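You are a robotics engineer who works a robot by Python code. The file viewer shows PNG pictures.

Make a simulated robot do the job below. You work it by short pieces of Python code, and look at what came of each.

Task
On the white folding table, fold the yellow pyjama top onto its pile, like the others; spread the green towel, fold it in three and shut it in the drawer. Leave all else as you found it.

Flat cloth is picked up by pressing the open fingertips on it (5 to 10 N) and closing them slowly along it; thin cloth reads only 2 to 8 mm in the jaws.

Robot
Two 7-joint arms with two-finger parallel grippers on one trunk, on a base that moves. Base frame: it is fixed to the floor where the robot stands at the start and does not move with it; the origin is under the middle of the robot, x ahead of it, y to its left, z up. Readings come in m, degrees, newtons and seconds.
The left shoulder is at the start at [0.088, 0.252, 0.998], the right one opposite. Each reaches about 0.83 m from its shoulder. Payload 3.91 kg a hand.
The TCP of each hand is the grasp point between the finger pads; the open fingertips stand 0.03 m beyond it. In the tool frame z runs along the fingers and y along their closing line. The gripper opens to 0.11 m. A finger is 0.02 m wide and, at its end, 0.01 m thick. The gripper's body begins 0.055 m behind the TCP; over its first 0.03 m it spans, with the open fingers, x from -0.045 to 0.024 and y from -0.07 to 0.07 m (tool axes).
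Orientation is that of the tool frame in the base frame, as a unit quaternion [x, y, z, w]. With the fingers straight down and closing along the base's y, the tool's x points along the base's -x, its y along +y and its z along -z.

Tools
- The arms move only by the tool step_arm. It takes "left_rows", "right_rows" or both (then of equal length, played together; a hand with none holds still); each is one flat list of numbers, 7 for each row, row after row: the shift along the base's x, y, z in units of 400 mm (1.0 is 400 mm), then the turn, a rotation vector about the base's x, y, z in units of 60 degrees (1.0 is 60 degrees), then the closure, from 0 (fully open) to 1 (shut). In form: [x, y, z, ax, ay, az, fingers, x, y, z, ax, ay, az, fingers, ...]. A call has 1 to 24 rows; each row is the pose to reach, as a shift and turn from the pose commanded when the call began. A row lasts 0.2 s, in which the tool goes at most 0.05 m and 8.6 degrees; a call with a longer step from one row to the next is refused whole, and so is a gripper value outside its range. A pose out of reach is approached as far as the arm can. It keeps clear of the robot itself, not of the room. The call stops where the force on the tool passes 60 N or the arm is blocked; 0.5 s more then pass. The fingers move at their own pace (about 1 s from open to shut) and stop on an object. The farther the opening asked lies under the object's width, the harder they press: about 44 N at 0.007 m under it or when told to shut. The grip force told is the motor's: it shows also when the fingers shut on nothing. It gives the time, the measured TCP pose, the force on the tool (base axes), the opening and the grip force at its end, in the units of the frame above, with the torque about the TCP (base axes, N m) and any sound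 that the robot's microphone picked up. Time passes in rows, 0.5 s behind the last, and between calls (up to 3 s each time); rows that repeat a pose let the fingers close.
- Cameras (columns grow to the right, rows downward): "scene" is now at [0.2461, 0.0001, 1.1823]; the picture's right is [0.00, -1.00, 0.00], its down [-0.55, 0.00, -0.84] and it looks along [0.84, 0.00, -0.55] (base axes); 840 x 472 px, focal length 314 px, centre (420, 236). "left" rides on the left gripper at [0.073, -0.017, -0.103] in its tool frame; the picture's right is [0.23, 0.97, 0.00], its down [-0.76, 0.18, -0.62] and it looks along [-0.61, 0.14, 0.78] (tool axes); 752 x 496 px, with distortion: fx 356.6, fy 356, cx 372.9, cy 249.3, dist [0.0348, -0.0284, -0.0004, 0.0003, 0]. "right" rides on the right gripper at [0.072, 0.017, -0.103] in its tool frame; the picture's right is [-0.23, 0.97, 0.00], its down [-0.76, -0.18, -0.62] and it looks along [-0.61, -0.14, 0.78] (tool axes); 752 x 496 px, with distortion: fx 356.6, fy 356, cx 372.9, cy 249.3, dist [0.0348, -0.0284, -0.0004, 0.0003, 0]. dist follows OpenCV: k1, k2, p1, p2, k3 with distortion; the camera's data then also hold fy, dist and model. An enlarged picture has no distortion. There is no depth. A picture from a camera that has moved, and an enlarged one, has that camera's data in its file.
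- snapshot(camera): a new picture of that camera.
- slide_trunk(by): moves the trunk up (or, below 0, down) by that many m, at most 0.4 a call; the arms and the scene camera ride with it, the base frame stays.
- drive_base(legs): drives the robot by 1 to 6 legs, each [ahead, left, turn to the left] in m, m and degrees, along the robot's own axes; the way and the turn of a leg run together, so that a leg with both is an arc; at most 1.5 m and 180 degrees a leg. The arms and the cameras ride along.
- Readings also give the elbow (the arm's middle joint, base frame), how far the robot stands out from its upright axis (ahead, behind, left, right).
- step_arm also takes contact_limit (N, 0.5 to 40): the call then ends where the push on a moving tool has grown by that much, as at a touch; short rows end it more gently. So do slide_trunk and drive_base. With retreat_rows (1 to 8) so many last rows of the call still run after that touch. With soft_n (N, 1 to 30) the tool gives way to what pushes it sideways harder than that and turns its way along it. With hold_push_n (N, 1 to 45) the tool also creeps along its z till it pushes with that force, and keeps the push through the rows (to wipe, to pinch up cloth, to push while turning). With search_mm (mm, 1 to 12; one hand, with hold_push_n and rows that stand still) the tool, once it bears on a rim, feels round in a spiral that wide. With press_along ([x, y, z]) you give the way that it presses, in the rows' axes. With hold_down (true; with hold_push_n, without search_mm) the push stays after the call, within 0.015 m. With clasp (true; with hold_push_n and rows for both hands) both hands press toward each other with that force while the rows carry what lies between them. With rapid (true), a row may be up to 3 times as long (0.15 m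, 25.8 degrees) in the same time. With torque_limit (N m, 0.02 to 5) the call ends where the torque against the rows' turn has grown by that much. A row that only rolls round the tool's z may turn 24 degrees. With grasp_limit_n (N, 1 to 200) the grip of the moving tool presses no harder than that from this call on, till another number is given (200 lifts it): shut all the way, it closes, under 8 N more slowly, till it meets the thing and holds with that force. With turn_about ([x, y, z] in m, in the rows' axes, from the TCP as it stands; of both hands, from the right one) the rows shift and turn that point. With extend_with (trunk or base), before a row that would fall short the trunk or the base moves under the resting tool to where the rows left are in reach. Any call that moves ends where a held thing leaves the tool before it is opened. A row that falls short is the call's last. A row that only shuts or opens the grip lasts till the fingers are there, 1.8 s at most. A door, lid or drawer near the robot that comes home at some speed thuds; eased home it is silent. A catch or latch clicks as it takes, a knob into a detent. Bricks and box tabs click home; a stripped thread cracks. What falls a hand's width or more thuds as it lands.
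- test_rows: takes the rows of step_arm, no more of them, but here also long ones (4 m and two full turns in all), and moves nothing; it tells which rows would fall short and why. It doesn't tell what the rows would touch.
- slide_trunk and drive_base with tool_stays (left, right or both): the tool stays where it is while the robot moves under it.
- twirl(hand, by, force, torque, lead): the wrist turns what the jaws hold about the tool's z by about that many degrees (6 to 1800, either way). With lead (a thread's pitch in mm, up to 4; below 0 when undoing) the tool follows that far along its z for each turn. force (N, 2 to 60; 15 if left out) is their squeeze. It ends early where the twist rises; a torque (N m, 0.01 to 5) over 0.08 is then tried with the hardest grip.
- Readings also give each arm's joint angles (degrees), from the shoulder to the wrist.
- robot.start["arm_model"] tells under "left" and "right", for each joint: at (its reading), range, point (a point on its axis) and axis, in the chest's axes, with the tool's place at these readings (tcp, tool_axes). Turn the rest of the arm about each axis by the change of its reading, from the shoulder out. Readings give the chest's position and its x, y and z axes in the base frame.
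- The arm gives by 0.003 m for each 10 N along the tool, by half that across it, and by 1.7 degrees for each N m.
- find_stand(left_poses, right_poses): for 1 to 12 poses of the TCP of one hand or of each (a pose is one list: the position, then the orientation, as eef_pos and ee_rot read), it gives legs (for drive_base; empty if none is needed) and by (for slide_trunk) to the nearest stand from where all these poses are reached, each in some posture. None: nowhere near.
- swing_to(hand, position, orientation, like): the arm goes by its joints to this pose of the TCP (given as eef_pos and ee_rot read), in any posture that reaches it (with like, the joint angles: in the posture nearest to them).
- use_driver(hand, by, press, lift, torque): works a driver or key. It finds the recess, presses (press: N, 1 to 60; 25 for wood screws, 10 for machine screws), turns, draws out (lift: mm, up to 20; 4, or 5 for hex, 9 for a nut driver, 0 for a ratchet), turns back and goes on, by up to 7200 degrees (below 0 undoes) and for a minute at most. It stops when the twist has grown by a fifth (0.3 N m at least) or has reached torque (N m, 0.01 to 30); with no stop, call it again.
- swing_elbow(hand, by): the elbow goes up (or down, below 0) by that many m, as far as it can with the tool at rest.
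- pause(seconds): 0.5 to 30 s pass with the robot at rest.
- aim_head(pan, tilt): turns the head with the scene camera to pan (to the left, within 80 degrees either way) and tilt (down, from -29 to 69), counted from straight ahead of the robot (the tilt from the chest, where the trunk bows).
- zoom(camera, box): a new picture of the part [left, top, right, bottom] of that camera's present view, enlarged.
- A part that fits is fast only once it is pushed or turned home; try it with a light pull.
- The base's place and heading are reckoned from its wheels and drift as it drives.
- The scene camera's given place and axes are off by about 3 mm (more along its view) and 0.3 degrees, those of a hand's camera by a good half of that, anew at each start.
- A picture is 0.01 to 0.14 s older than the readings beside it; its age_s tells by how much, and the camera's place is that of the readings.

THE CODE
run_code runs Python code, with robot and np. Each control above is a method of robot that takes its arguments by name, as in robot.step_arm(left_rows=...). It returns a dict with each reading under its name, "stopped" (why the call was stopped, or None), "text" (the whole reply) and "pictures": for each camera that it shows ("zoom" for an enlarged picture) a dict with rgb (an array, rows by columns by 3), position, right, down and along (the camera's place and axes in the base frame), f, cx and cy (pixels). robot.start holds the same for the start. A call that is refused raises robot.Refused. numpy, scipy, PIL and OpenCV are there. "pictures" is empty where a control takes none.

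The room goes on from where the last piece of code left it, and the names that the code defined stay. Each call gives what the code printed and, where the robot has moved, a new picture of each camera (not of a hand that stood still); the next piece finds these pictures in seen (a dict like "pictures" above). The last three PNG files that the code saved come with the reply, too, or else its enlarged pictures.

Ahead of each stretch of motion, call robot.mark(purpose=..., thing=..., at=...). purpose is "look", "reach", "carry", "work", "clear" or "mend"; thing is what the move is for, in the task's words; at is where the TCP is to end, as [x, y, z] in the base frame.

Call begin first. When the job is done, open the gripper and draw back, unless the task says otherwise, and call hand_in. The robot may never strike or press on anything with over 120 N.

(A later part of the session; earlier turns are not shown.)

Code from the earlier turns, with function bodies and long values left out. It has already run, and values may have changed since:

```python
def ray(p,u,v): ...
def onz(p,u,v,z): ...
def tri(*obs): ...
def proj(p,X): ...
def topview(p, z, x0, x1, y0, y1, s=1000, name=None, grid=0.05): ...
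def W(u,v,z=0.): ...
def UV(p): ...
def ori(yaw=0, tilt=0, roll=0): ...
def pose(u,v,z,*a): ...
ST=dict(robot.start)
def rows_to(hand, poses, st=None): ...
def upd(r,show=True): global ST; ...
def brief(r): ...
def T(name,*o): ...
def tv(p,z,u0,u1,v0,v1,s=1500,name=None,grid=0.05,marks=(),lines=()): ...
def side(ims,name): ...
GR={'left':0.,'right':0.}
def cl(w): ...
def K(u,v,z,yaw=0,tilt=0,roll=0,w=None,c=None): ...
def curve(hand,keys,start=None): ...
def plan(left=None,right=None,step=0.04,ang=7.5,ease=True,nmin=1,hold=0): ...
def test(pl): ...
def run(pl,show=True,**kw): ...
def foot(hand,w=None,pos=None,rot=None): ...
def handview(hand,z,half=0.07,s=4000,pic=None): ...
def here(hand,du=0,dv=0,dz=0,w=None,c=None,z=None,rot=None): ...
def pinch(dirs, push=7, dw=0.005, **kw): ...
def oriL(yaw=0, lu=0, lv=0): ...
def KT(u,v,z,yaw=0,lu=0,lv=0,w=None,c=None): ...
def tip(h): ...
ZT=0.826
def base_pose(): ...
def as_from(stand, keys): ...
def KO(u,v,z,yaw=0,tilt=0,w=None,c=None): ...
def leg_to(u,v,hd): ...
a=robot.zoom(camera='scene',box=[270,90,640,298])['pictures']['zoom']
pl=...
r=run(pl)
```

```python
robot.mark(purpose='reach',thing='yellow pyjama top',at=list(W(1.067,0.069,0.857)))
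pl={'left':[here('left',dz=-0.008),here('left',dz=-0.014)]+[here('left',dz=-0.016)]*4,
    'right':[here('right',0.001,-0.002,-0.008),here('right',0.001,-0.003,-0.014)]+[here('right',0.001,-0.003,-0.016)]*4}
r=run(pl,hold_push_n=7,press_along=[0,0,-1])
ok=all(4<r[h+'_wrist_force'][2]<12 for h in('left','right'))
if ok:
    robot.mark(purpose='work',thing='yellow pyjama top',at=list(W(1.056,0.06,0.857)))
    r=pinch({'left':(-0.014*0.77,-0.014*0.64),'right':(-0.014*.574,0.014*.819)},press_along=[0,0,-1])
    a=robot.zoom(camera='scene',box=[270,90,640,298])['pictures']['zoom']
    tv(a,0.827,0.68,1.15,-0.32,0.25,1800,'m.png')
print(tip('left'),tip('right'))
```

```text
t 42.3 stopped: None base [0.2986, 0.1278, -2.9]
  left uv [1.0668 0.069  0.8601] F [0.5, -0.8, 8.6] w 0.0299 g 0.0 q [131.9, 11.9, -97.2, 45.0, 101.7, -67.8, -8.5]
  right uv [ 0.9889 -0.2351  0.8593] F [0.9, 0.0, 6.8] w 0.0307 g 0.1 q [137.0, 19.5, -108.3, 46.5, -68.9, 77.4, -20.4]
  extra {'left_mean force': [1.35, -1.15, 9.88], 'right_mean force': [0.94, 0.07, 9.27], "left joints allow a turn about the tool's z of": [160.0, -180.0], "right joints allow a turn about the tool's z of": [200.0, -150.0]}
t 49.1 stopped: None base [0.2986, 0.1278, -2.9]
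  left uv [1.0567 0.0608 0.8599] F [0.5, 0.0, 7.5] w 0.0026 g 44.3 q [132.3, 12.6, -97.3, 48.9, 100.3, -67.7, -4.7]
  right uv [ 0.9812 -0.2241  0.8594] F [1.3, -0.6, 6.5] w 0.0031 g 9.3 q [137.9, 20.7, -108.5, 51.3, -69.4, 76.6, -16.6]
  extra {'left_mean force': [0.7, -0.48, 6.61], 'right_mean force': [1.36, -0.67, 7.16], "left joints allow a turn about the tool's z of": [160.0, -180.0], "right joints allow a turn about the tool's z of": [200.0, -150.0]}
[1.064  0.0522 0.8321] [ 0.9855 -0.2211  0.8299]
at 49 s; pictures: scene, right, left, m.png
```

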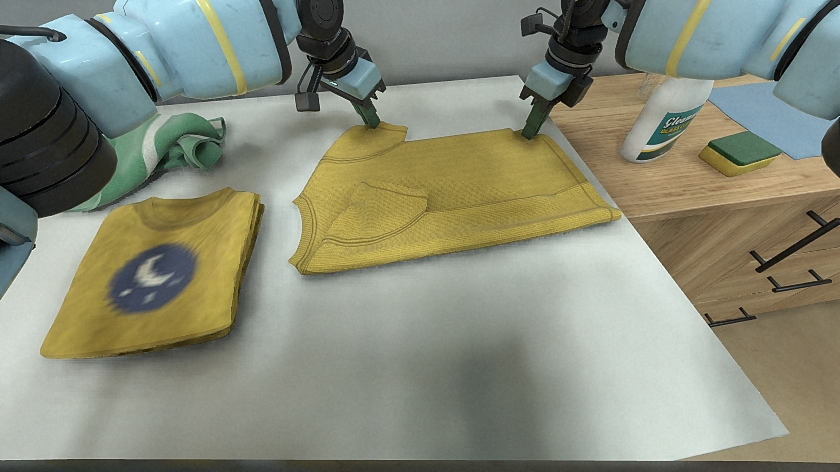

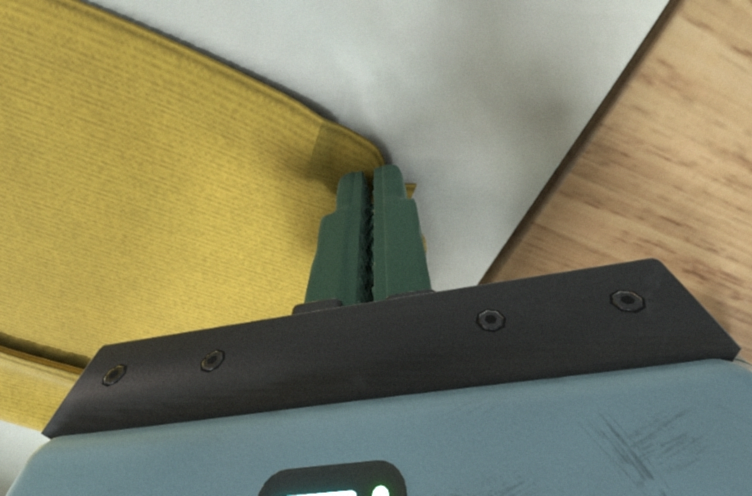

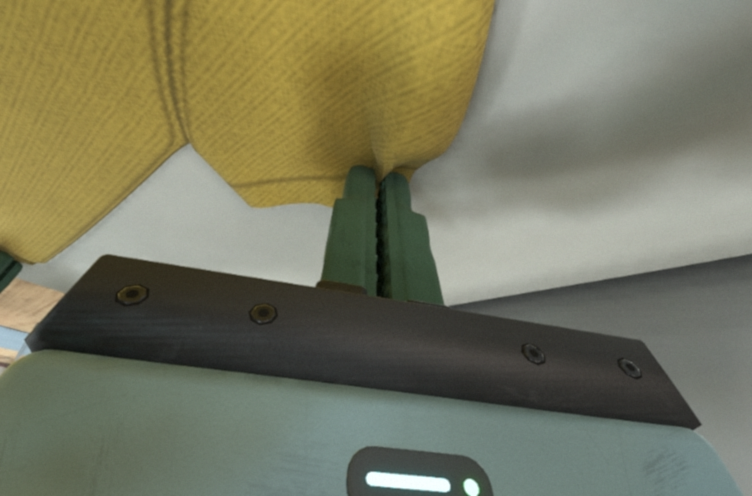

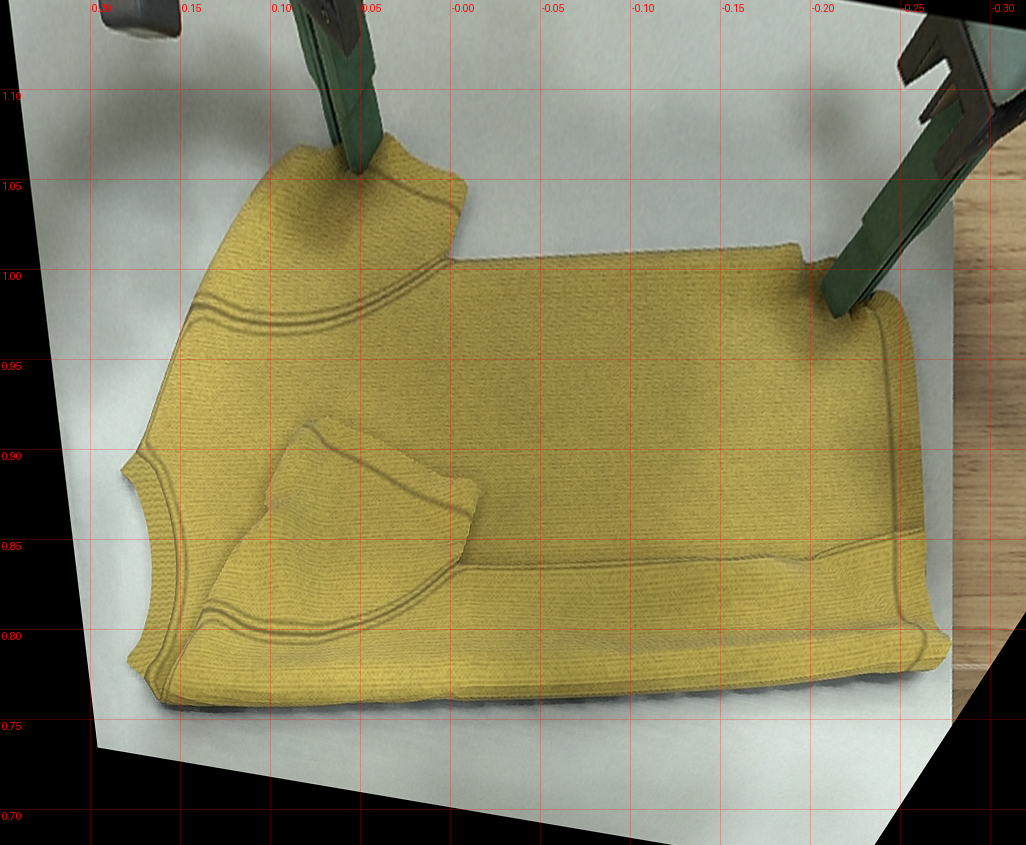

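```python
robot.mark(purpose='work',thing='yellow pyjama top',at=list(W(0.817,0.052,0.879)))
pl=plan(left=[KT(1.053,0.053,ZT+0.026,-52,15,-16),KT(1.005,0.053,ZT+0.082,-66,17,-13),KT(0.95,0.052,ZT+0.119,-84,22,-10),KT(0.894,0.051,ZT+0.078,-100,30,-8),KT(0.835,0.050,ZT+0.029,-112,36,-6)],
        right=[KT(0.981,-0.221,ZT+0.014,-142,9,5),KT(0.962,-0.221,ZT+0.034,-122,14,4),KT(0.944,-0.222,ZT+0.046,-100,23,2),KT(0.931,-0.222,ZT+0.035,-82,32,0),KT(0.921,-0.223,ZT+0.021,-66,38,0)],step=0.022,ang=6.5)
print(test(pl))
r=run(pl)
a=robot.zoom(camera='scene',box=[270,90,640,298])['pictures']['zoom']
tv(a,0.832,0.68,1.15,-0.32,0.25,1800,'m.png')
```

```text
(17, 'every row is in reach')
t 53.1 stopped: None base [0.2986, 0.1278, -2.9]
  left uv [0.8172 0.0525 0.8742] F [0.5, -0.7, 0.0] w 0.0023 g 43.9 q [150.6, 19.7, -109.3, 120.9, 68.4, -76.5, 3.1]
  right uv [ 0.9027 -0.223   0.8665] F [0.2, 0.9, 0.7] w 0.0026 g 8.2 q [147.7, 44.5, -115.7, 106.4, -111.8, 54.1, -52.1]
  extra {"left joints allow a turn about the tool's z of": [180.0, -190.0], "right joints allow a turn about the tool's z of": [270.0, -130.0]}
at 53 s; pictures: scene, right, left, m.png
```

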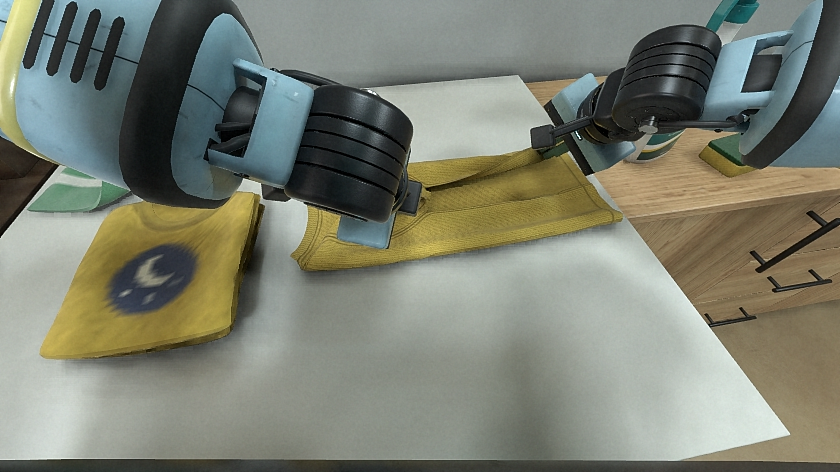

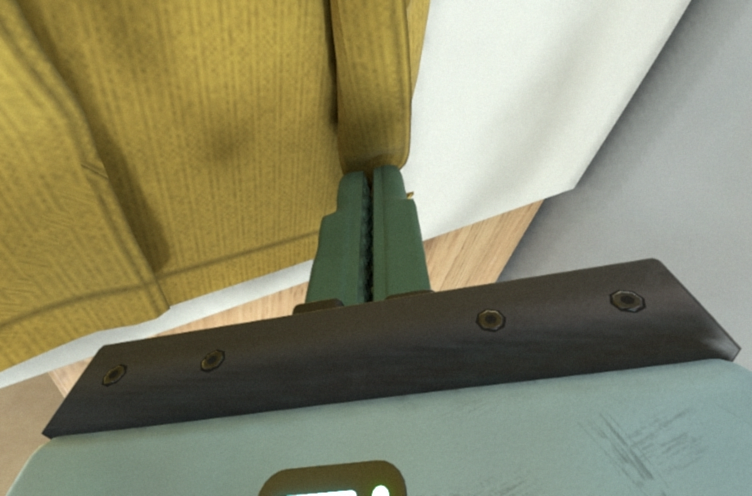

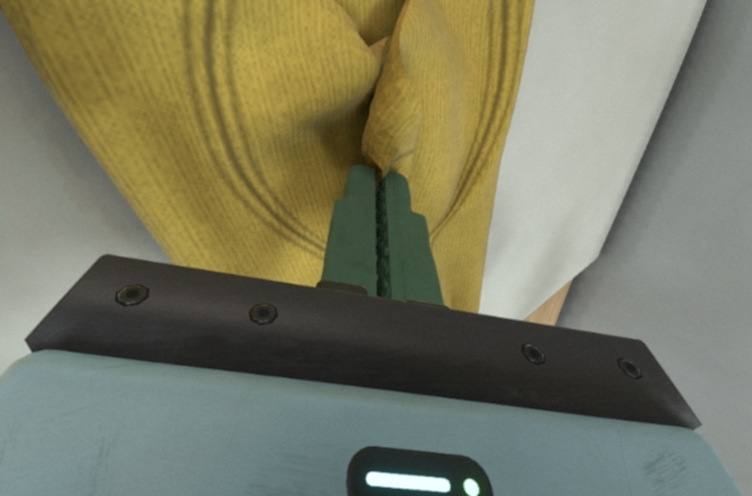

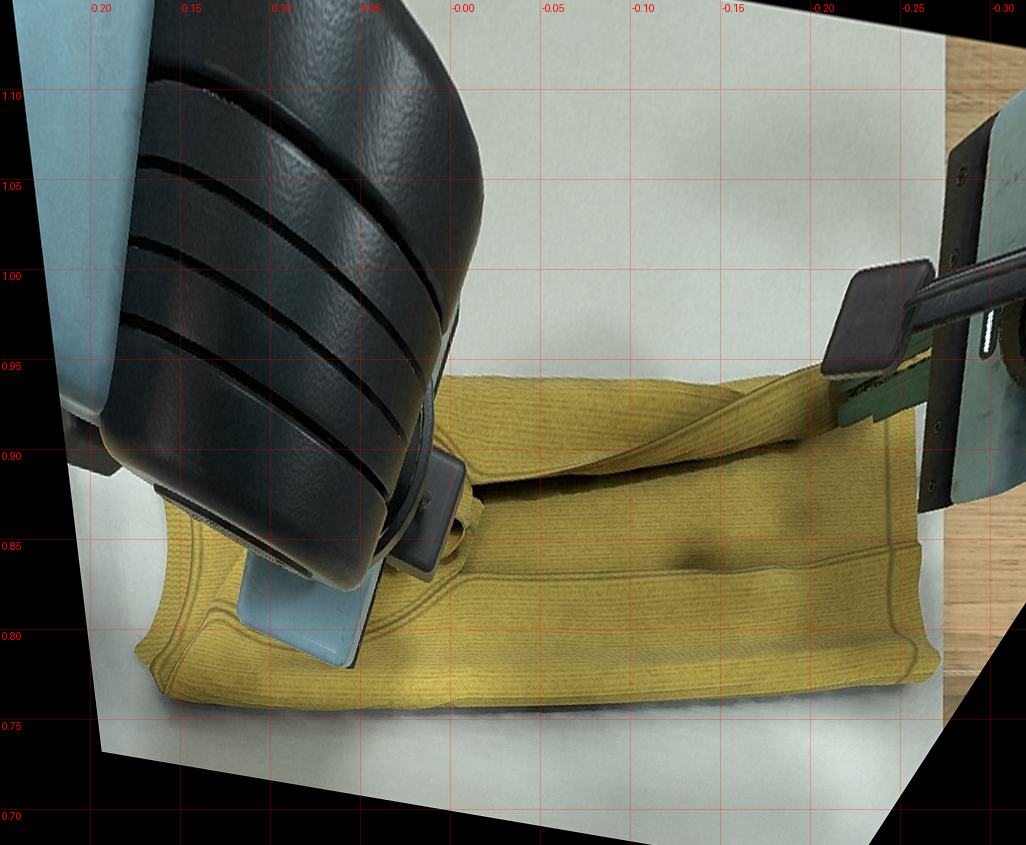

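```python
side([tv(seen['left'],0.834,0.72,1.0,-0.08,0.2,2200),tv(seen['right'],0.834,0.72,1.0,-0.32,-0.04,2200)],'hv.png')
print(tip('left'),tip('right'))
```

```text
[0.8347 0.0496 0.85  ] [ 0.9211 -0.2232  0.8428]
at 53 s; pictures: hv.png
```

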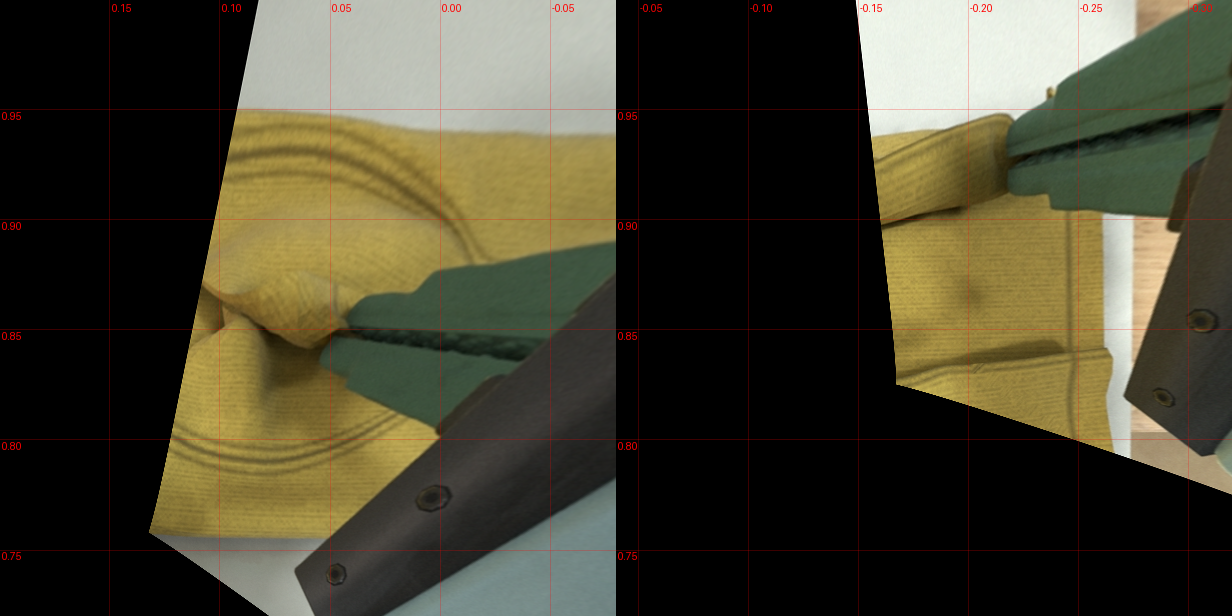

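```python
robot.mark(purpose='work',thing='yellow pyjama top',at=list(W(0.798,0.052,0.877)))
pl=plan(left=[KT(0.814,0.052,ZT+0.029,-112,36,-6)],right=[KT(0.915,-0.224,ZT+0.021,-66,38,0)],step=0.008,ease=False)
r=run(pl,show=False)
robot.mark(purpose='clear',thing='yellow pyjama top',at=list(W(0.84,0.07,0.915)))
first={h:[here(h,w=0.016)] for h in('left','right')}
GR['left']=GR['right']=cl(0.016)
pl=plan(left=[KT(0.812,0.052,ZT+0.034,-110,26,-4,w=0.03),KT(0.835,0.06,ZT+0.075,-100,0,-12,w=0.034)],
        right=[KT(0.912,-0.224,ZT+0.028,-66,27,0,w=0.026),KT(0.925,-0.225,ZT+0.07,-68,0,0,w=0.026)],step=0.025,ang=7.5)
pl={h:first[h]+pl[h] for h in pl}
r=run(pl)
a=robot.zoom(camera='scene',box=[270,90,640,298])['pictures']['zoom']
tv(a,0.832,0.68,1.15,-0.32,0.25,1800,'m.png')
```

```text
t 57.0 stopped: None base [0.2986, 0.1277, -2.9]
  left uv [0.8353 0.0666 0.9303] F [-0.2, -1.0, 0.1] w 0.0343 g 0.0 q [145.3, 27.8, -95.1, 98.2, 109.7, -79.4, -20.8]
  right uv [ 0.9245 -0.2251  0.926 ] F [0.0, -0.2, 0.0] w 0.0247 g 0.0 q [147.4, 23.9, -110.2, 61.8, -67.8, 89.7, -87.3]
  extra {"left joints allow a turn about the tool's z of": [150.0, -200.0], "right joints allow a turn about the tool's z of": [270.0, -80.0]}
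at 57 s; pictures: scene, right, left, m.png
```

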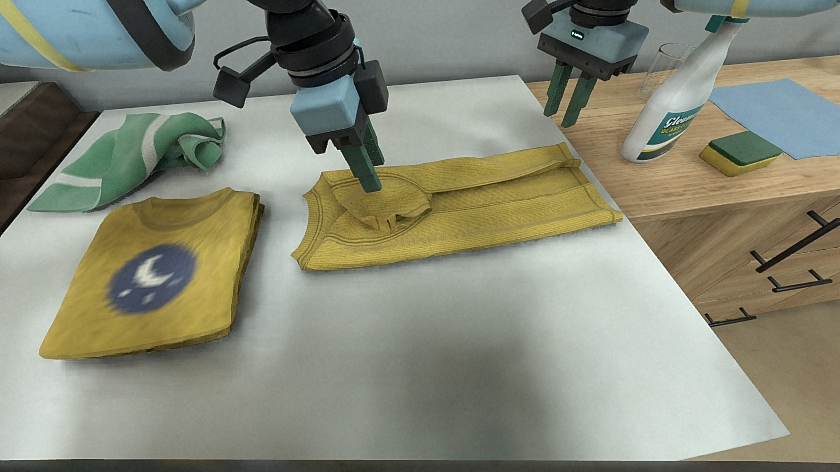

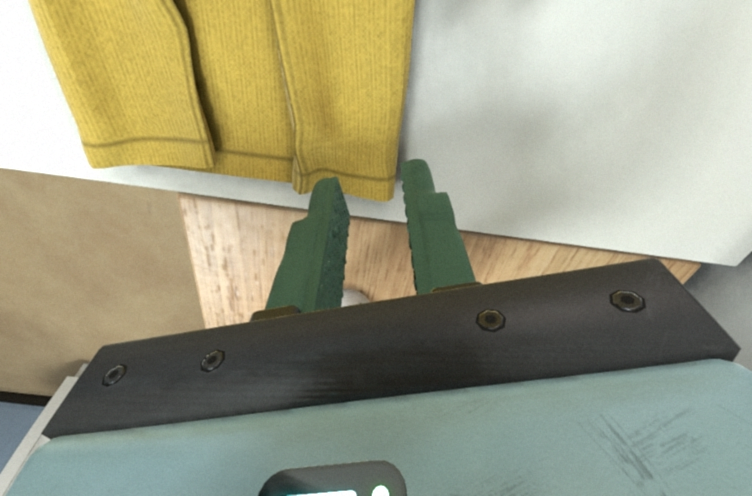

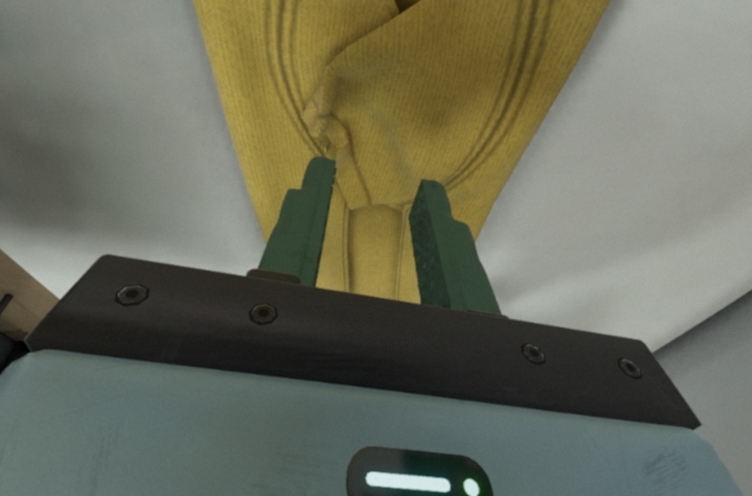

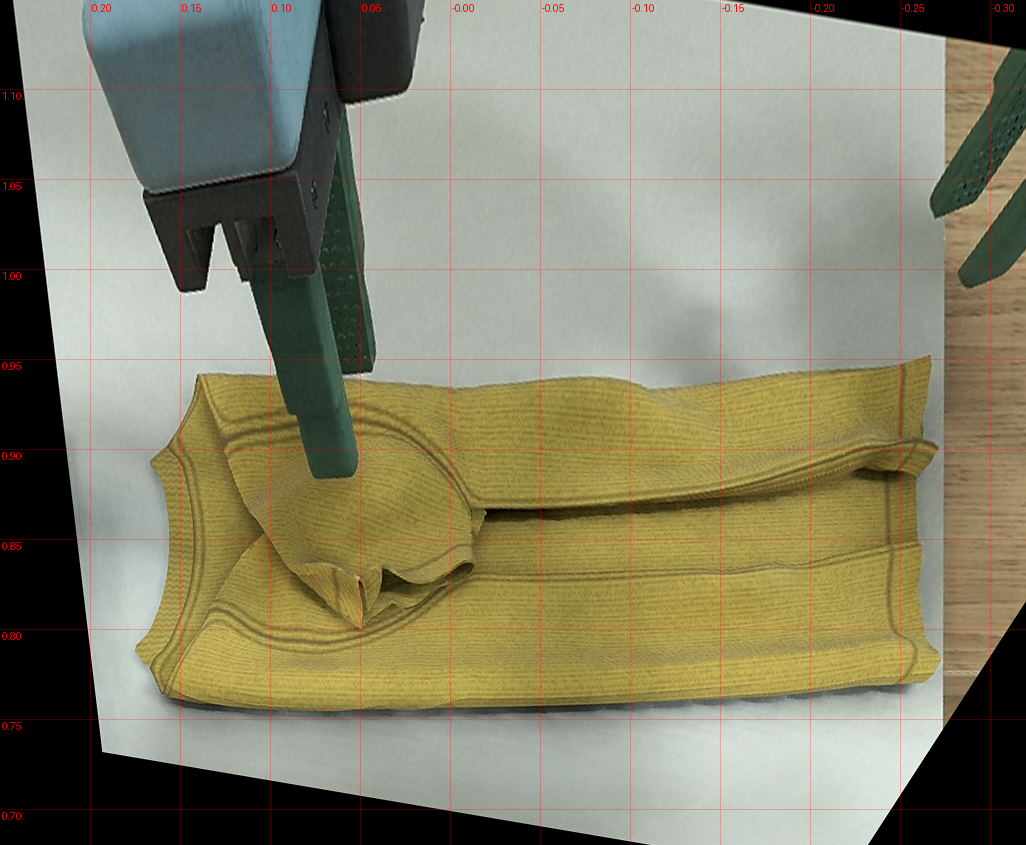

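```python
def slide_keys(c0,a0,path,sL,sR,z):
    L=[];Rk=[]
    for cu,cv,a in path:
        d=np.array([np.cos(np.radians(a)),np.sin(np.radians(a))]);c=np.array([cu,cv])
        pL=c+sL*d;pR=c+sR*d
        L.append(KT(pL[0],pL[1],z,a));Rk.append(KT(pR[0],pR[1],z,a))
    return L,Rk
path=[(0.848,-0.045,-87.7),(0.80,-0.045,-60),(0.74,-0.02,-30),(0.68,0.03,0)]
L,Rk=slide_keys(None,None,path,-0.115,0.125,0.831)
stand=(0.20,0.03,0)
print(test(plan(left=as_from(stand,L),right=as_from(stand,Rk))))
```

```text
(18, 'every row is in reach')
at 57 s; pictures: scene
```

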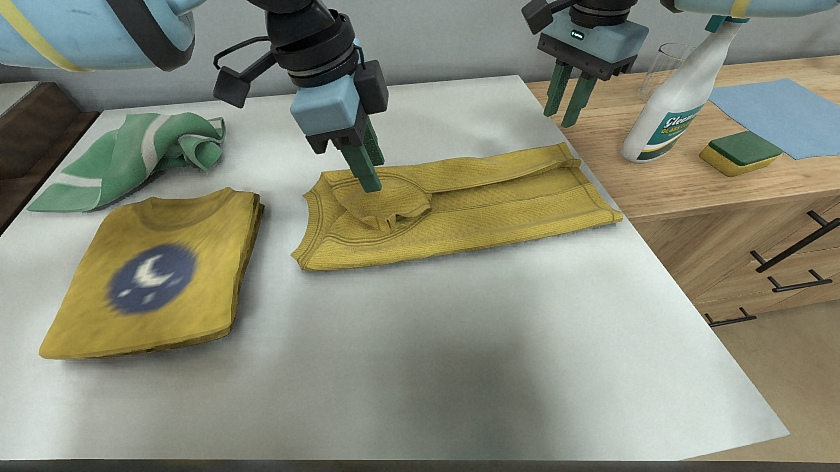

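```python
robot.mark(purpose='reach',thing='yellow pyjama top',at=list(W(0.843,0.07,0.895)))
r=upd(robot.drive_base(legs=[leg_to(0.20,0.03,0)]),False);print(UV(base_pose()[0]),ST['robot x, y, heading'])
pl=plan(left=[KT(0.843,0.07,0.868,-87.7,w=0.11)],right=[KT(0.853,-0.17,0.868,-87.7,w=0.11)])
r=run(pl)
a=robot.snapshot(camera='scene')['pictures']['scene']
tv(a,0.832,0.68,1.0,-0.32,0.25,1800,'m.png',lines=foot('left')+foot('right'))
```

```text
[0.2023 0.0303 0.    ] [0.1974, 0.0537, 6.9]
t 60.3 stopped: None base [0.197, 0.0534, 6.9]
  left uv [0.8429 0.0704 0.8978] F [-0.1, -0.4, -0.1] w 0.1097 g 0.1 q [139.7, 4.1, -100.4, 53.1, 106.9, -91.0, -40.0]
  right uv [ 0.8529 -0.1699  0.8983] F [0.0, 0.0, 0.4] w 0.11 g 0.1 q [146.6, 24.4, -112.8, 65.9, -67.2, 85.8, -55.1]
  extra {"left joints allow a turn about the tool's z of": [130.0, -220.0], "right joints allow a turn about the tool's z of": [240.0, -120.0]}
at 60 s; pictures: scene, right, left, m.png
```

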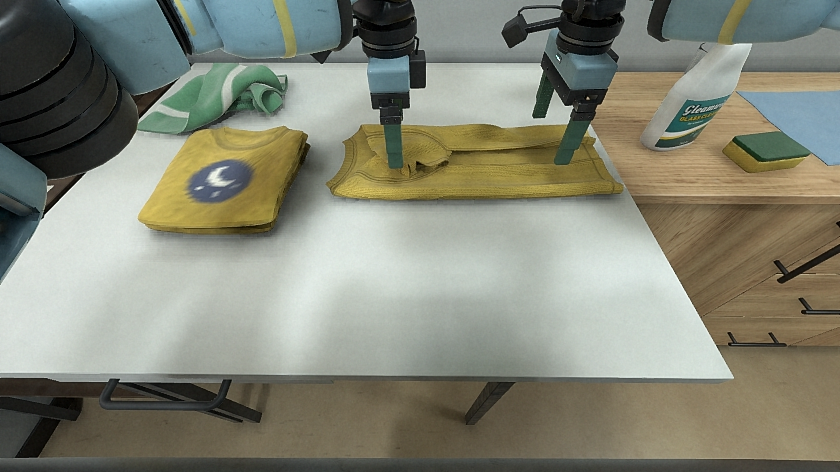

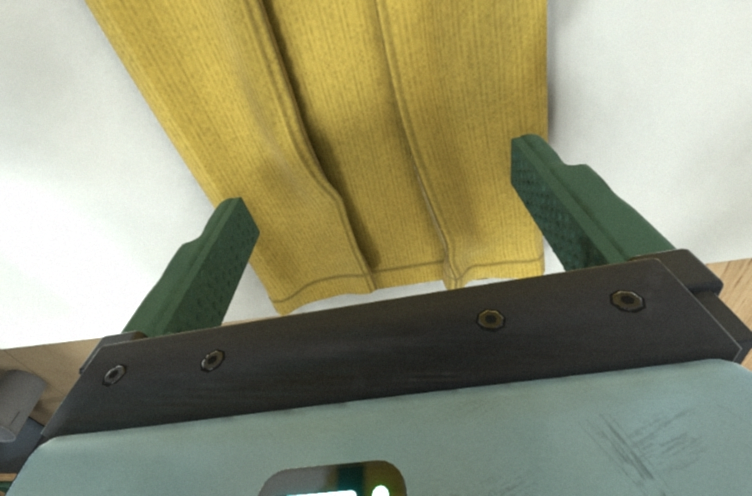

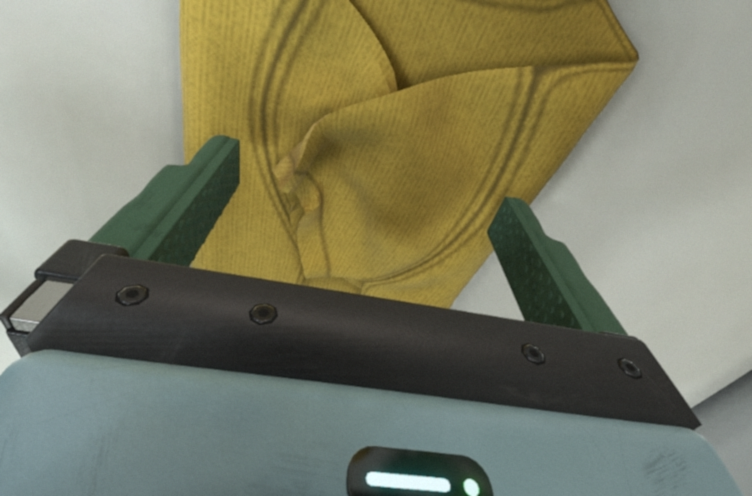

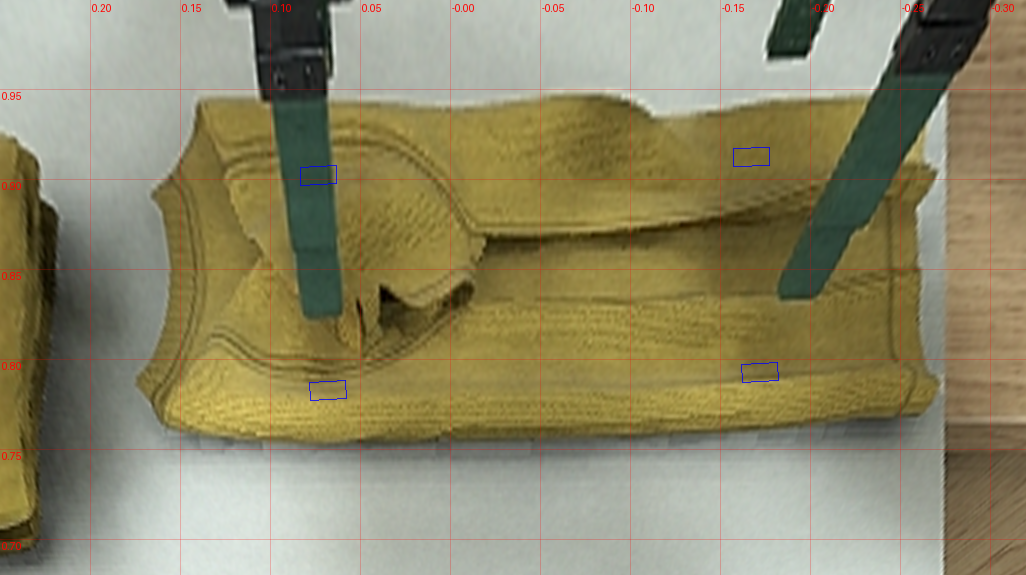

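```python
robot.mark(purpose='reach',thing='yellow pyjama top',at=list(W(0.845,0.07,0.86)))
pl={'left':[KT(0.844,0.07,0.852,-88),KT(0.845,0.07,0.838,-88.5)]+[KT(0.845,0.07,0.834,-88.5)]*4,
    'right':[KT(0.851,-0.17,0.852,-88),KT(0.850,-0.17,0.838,-88.5)]+[KT(0.850,-0.17,0.833,-88.5)]*4}
pl={h:[(p,q,0.) for p,q,_ in v] for h,v in pl.items()}
r=run(pl,hold_push_n=4)
zL,zR=tip('left')[2],tip('right')[2];print(zL,zR)
if all(2<r[h+'_wrist_force'][2]<9 for h in('left','right')):
    robot.mark(purpose='work',thing='yellow pyjama top',at=list(W(0.74,0.055,0.86)))
    path=[(0.825,-0.048,-75),(0.80,-0.045,-60)]
    L,_=slide_keys(None,None,path,-0.12,0.12,zL);_,Rk=slide_keys(None,None,path,-0.12,0.12,zR)
    r=run(plan(left=L,right=Rk,step=0.018,ang=5),hold_push_n=4)
```

```text
t 61.6 stopped: None base [0.197, 0.0534, 6.9]
  left uv [0.8448 0.0695 0.861 ] F [-0.1, -1.3, 4.4] w 0.1097 g 0.0 q [136.2, 4.6, -100.8, 54.8, 104.0, -87.8, -40.2]
  right uv [ 0.8501 -0.1701  0.8601] F [0.4, -0.1, 4.6] w 0.11 g 0.0 q [143.6, 25.7, -113.4, 68.9, -69.4, 81.6, -52.7]
  extra {'left_mean force': [0.02, -0.77, 4.41], 'right_mean force': [0.41, -0.47, 5.06], "left joints allow a turn about the tool's z of": [130.0, -220.0], "right joints allow a turn about the tool's z of": [230.0, -120.0]}
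0.8310004799169743 0.8301005996575955
t 63.7 stopped: None base [0.197, 0.0534, 6.9]
  left uv [0.741  0.0585 0.8605] F [1.2, -0.3, 3.0] w 0.1097 g 0.3 q [139.8, 14.2, -100.1, 86.8, 103.8, -84.6, 10.3]
  right uv [ 0.8603 -0.1492  0.8606] F [-0.7, -1.4, 4.0] w 0.11 g 0.1 q [140.9, 22.1, -109.6, 63.9, -71.2, 84.0, -81.1]
  extra {"left joints allow a turn about the tool's z of": [180.0, -180.0], "right joints allow a turn about the tool's z of": [260.0, -90.0]}
at 64 s; pictures: scene, right, left
```

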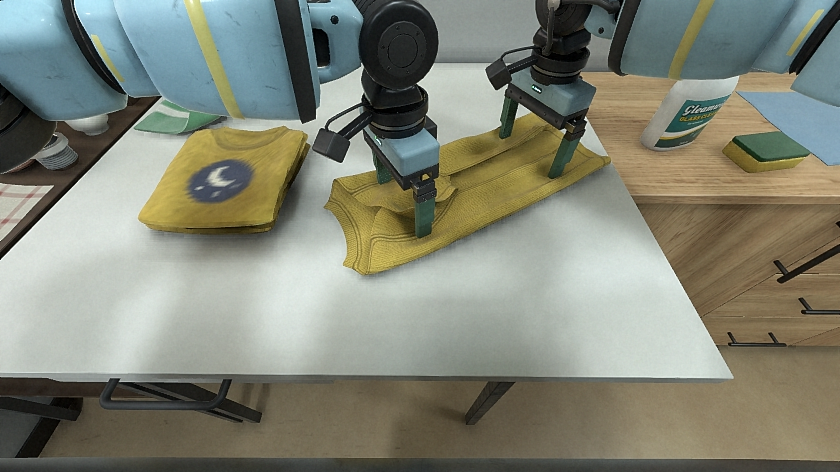

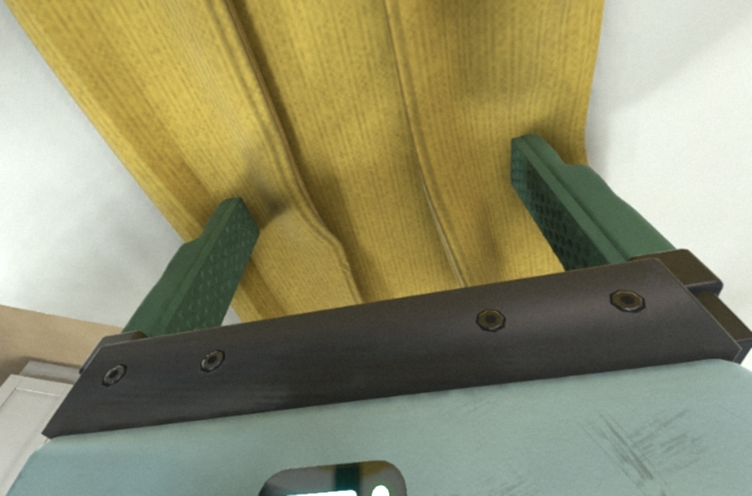

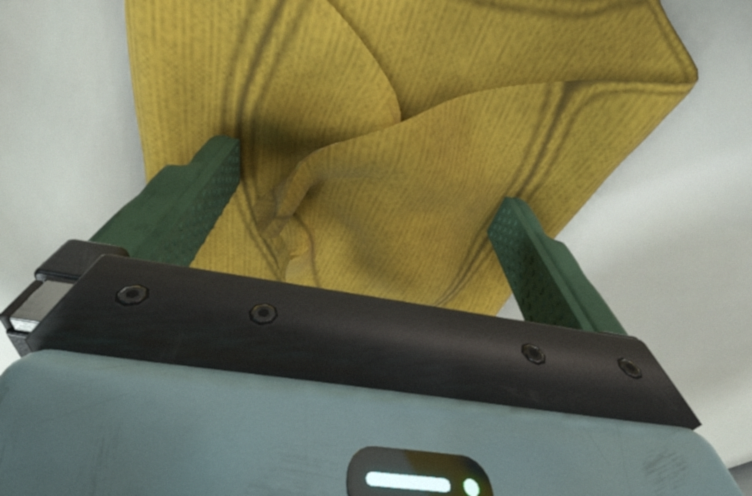

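```python
print('edge',UV(onz(seen['scene'],350,376,0.824)),UV(onz(seen['scene'],733,379,0.824)))
robot.mark(purpose='work',thing='yellow pyjama top',at=list(W(0.562,0.03,0.86)))
path=[(0.74,-0.02,-30),(0.683,0.03,0)]
zL,zR=tip('left')[2],tip('right')[2]
L,_=slide_keys(None,None,path,-0.12,0.12,zL);_,Rk=slide_keys(None,None,path,-0.12,0.12,zR)
pl=plan(left=L,right=Rk,step=0.02,ang=5.5);print(test(pl))
r=run(pl,hold_push_n=4)
```

```text
edge [0.5173 0.1005 0.824 ] [ 0.5168 -0.2788  0.824 ]
(13, 'every row is in reach')
t 66.9 stopped: None base [0.1971, 0.0534, 6.9]
  left uv [0.5622 0.0309 0.8585] F [2.0, -0.4, 4.5] w 0.1097 g 0.1 q [146.6, 13.3, -99.2, 120.0, 105.3, -76.5, 103.2]
  right uv [0.8029 0.0304 0.8604] F [0.8, -1.1, 4.5] w 0.11 g 0.1 q [138.0, 4.5, -101.4, 64.9, -74.7, 86.1, -121.2]
  extra {"left joints allow a turn about the tool's z of": [270.0, -80.0], "right joints allow a turn about the tool's z of": [310.0, -50.0]}
at 67 s; pictures: scene, right, left
```

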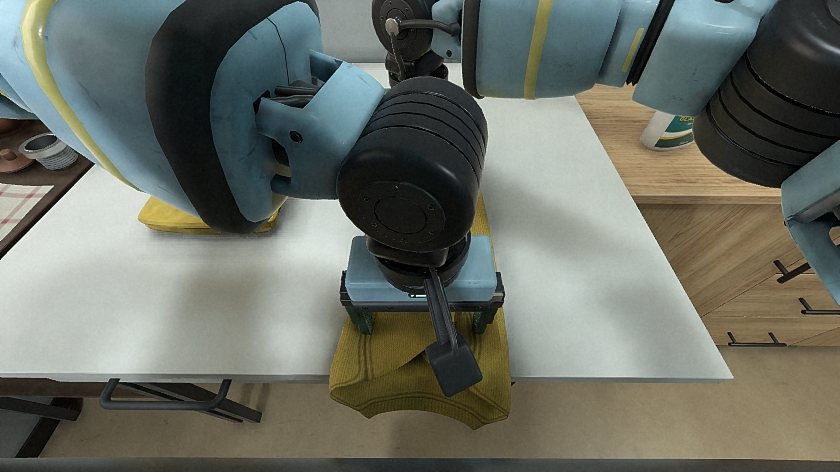

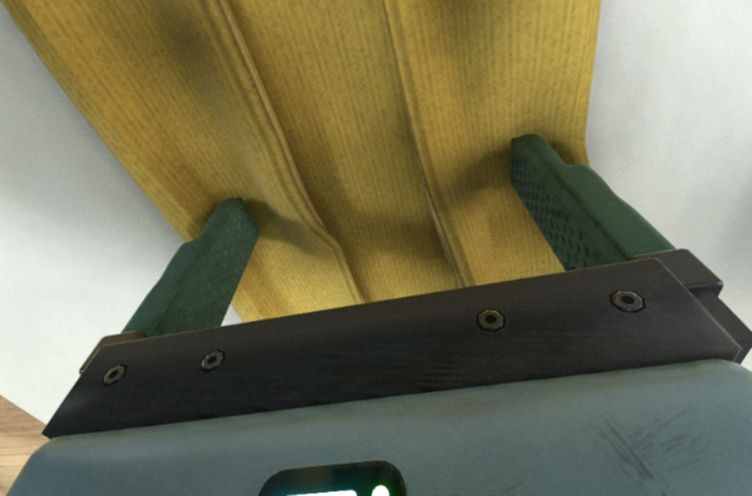

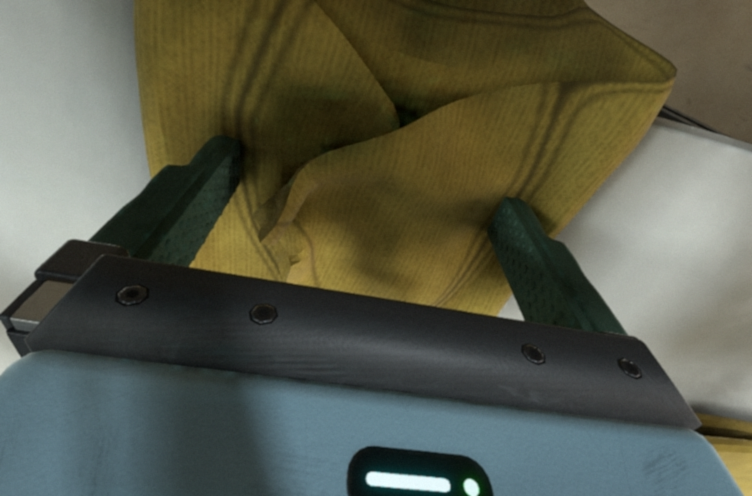

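```python
robot.mark(purpose='reach',thing='yellow pyjama top',at=list(W(0.868,0.10,0.895)))
pl=plan(left=[KT(0.566,0.032,0.865,0,w=0.11),KO(0.70,0.11,0.895,-20,14,w=0.07),KO(0.878,0.092,0.868,-40,25,w=0.03)],
        right=[KT(0.803,0.028,0.865,-3,w=0.11),KT(0.85,-0.04,0.89,-70,8,12,w=0.07),KO(0.878,-0.032,0.868,-140,-25,w=0.03)],step=0.042,ang=8)
print(test(pl))
```

```text
(20, 'every row is in reach')
at 67 s; pictures: scene
```

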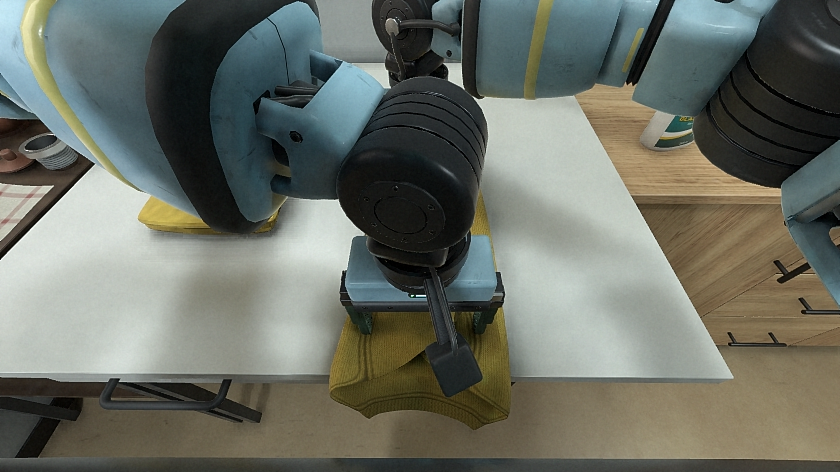

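```python
r=run(pl)
a=robot.zoom(camera='scene',box=[250,110,600,460])['pictures']['zoom']
tv(a,0.832,0.42,0.97,-0.15,0.21,1700,'m.png',lines=foot('left')+foot('right'))
side([handview(h,0.835,pic=robot.snapshot(camera=h)['pictures'][h]) for h in('left','right')],'hv.png')
```

```text
t 71.7 stopped: None base [0.197, 0.0534, 6.9]
  left uv [0.8688 0.1    0.8931] F [0.1, -1.2, 0.1] w 0.0317 g 0.0 q [135.2, 22.4, -93.5, 76.9, 92.3, -68.2, 15.1]
  right uv [ 0.8684 -0.0408  0.8936] F [0.2, 0.1, 0.7] w 0.0289 g 0.0 q [145.4, 21.7, -109.9, 78.1, -75.3, 57.8, 14.1]
  extra {"left joints allow a turn about the tool's z of": [180.0, -160.0], "right joints allow a turn about the tool's z of": [180.0, -180.0]}
at 72 s; pictures: scene, right, left, m.png, hv.png
```

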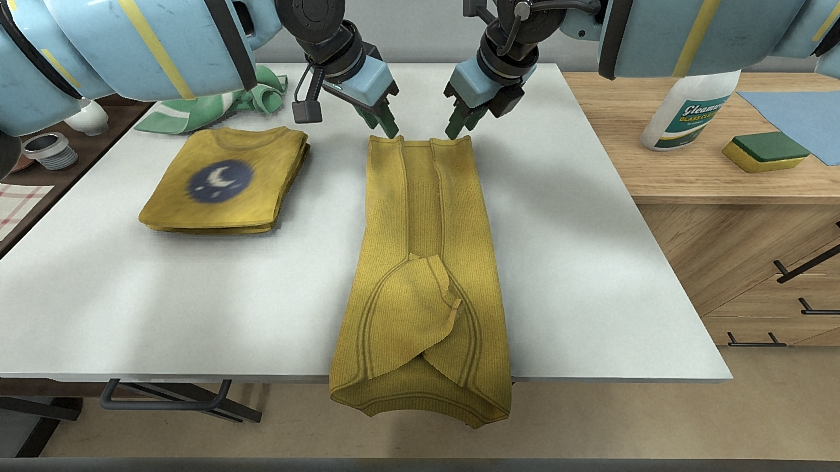

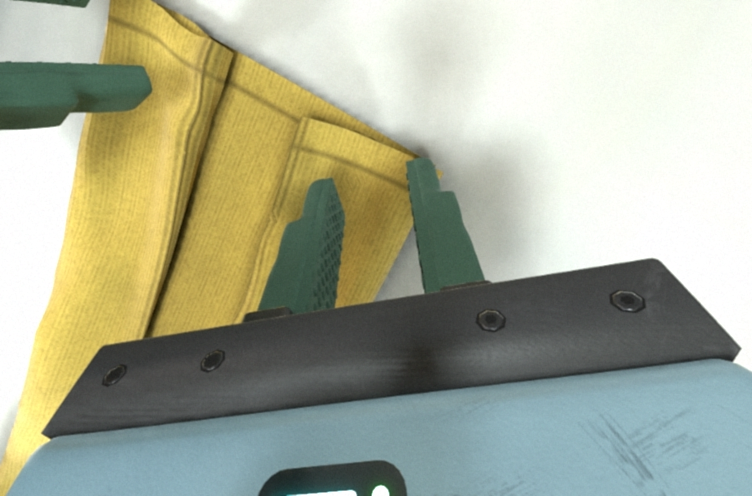

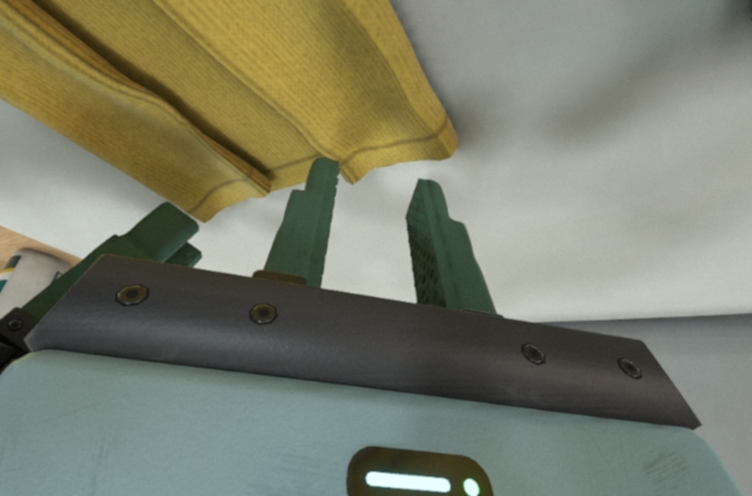

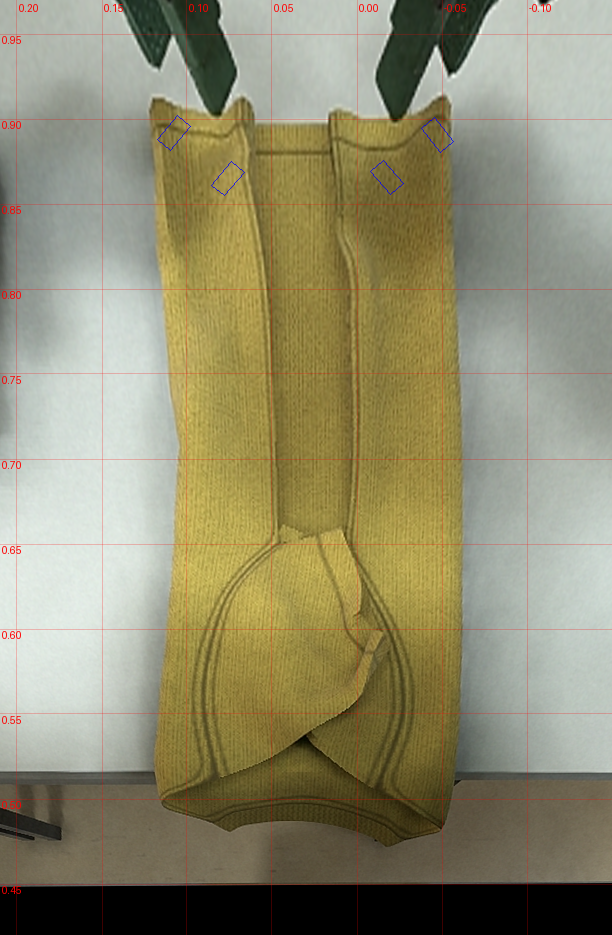

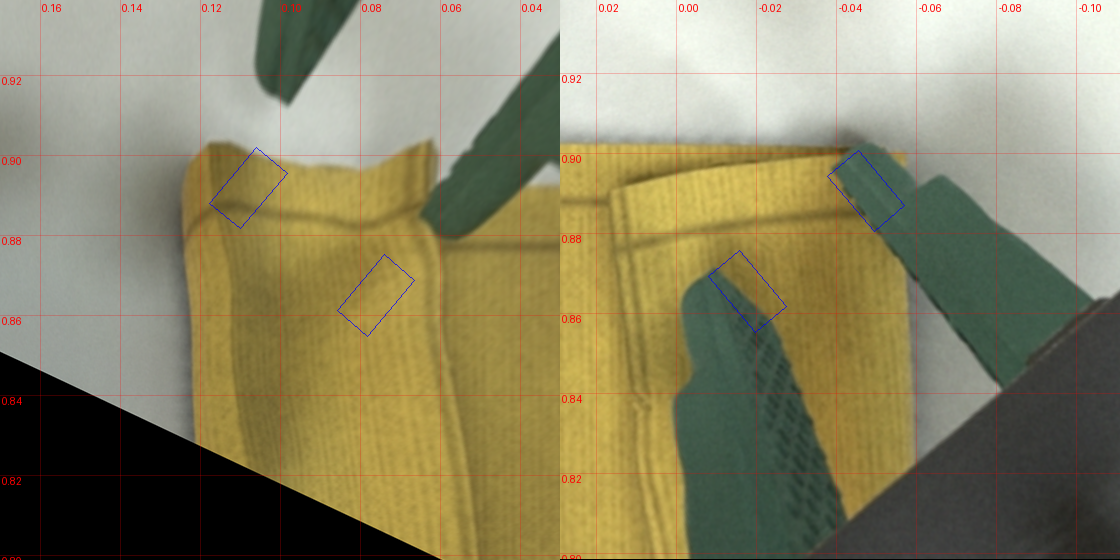

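```python
robot.mark(purpose='reach',thing='yellow pyjama top',at=list(W(0.873,0.098,0.862)))
pl={'left':[here('left',0.003,-0.001,-0.014),here('left',0.004,-0.002,-0.026)]+[here('left',0.004,-0.002,-0.030)]*4,
    'right':[here('right',0.003,0.003,-0.014),here('right',0.005,0.004,-0.026)]+[here('right',0.005,0.004,-0.030)]*4}
r=run(pl,hold_push_n=8,press_along=[0,0,-1])
ok=all(4<r[h+'_wrist_force'][2]<13 for h in('left','right'))
if ok:
    robot.mark(purpose='work',thing='yellow pyjama top',at=list(W(0.866,0.09,0.862)))
    r=pinch({'left':(-0.009*0.64,-0.009*0.77),'right':(-0.009*.64,0.009*.77)},push=8,press_along=[0,0,-1])
    a=robot.zoom(camera='scene',box=[340,100,500,190])['pictures']['zoom']
print(tip('left'),tip('right'))
```

```text
t 73.1 stopped: None base [0.197, 0.0534, 6.9]
  left uv [0.8719 0.098  0.8608] F [1.1, -1.0, 8.4] w 0.0289 g 0.7 q [131.8, 22.2, -94.0, 76.9, 89.2, -65.3, 15.6]
  right uv [ 0.8725 -0.0367  0.8611] F [0.5, -0.3, 10.0] w 0.0289 g 0.0 q [142.2, 20.8, -110.9, 77.5, -78.0, 54.6, 14.9]
  extra {'left_mean force': [1.1, -0.32, 11.03], 'right_mean force': [0.98, -0.34, 11.05], "left joints allow a turn about the tool's z of": [180.0, -150.0], "right joints allow a turn about the tool's z of": [170.0, -180.0]}
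t 79.8 stopped: None base [0.197, 0.0534, 6.9]
  left uv [0.8666 0.0914 0.8608] F [1.0, 0.9, 7.2] w 0.0039 g 14.9 q [131.9, 21.6, -94.0, 77.5, 88.9, -65.9, 16.8]
  right uv [ 0.8675 -0.0294  0.8612] F [0.5, -2.0, 8.8] w 0.0018 g 43.5 q [142.5, 20.2, -111.0, 78.6, -78.9, 54.7, 17.1]
  extra {'left_mean force': [0.8, 0.36, 7.92], 'right_mean force': [0.56, -0.92, 7.51], "left joints allow a turn about the tool's z of": [180.0, -150.0], "right joints allow a turn about the tool's z of": [160.0, -190.0]}
[0.8762 0.0834 0.8335] [ 0.8774 -0.0213  0.8341]
at 80 s; pictures: scene, right, left, 135_zoom.png
```

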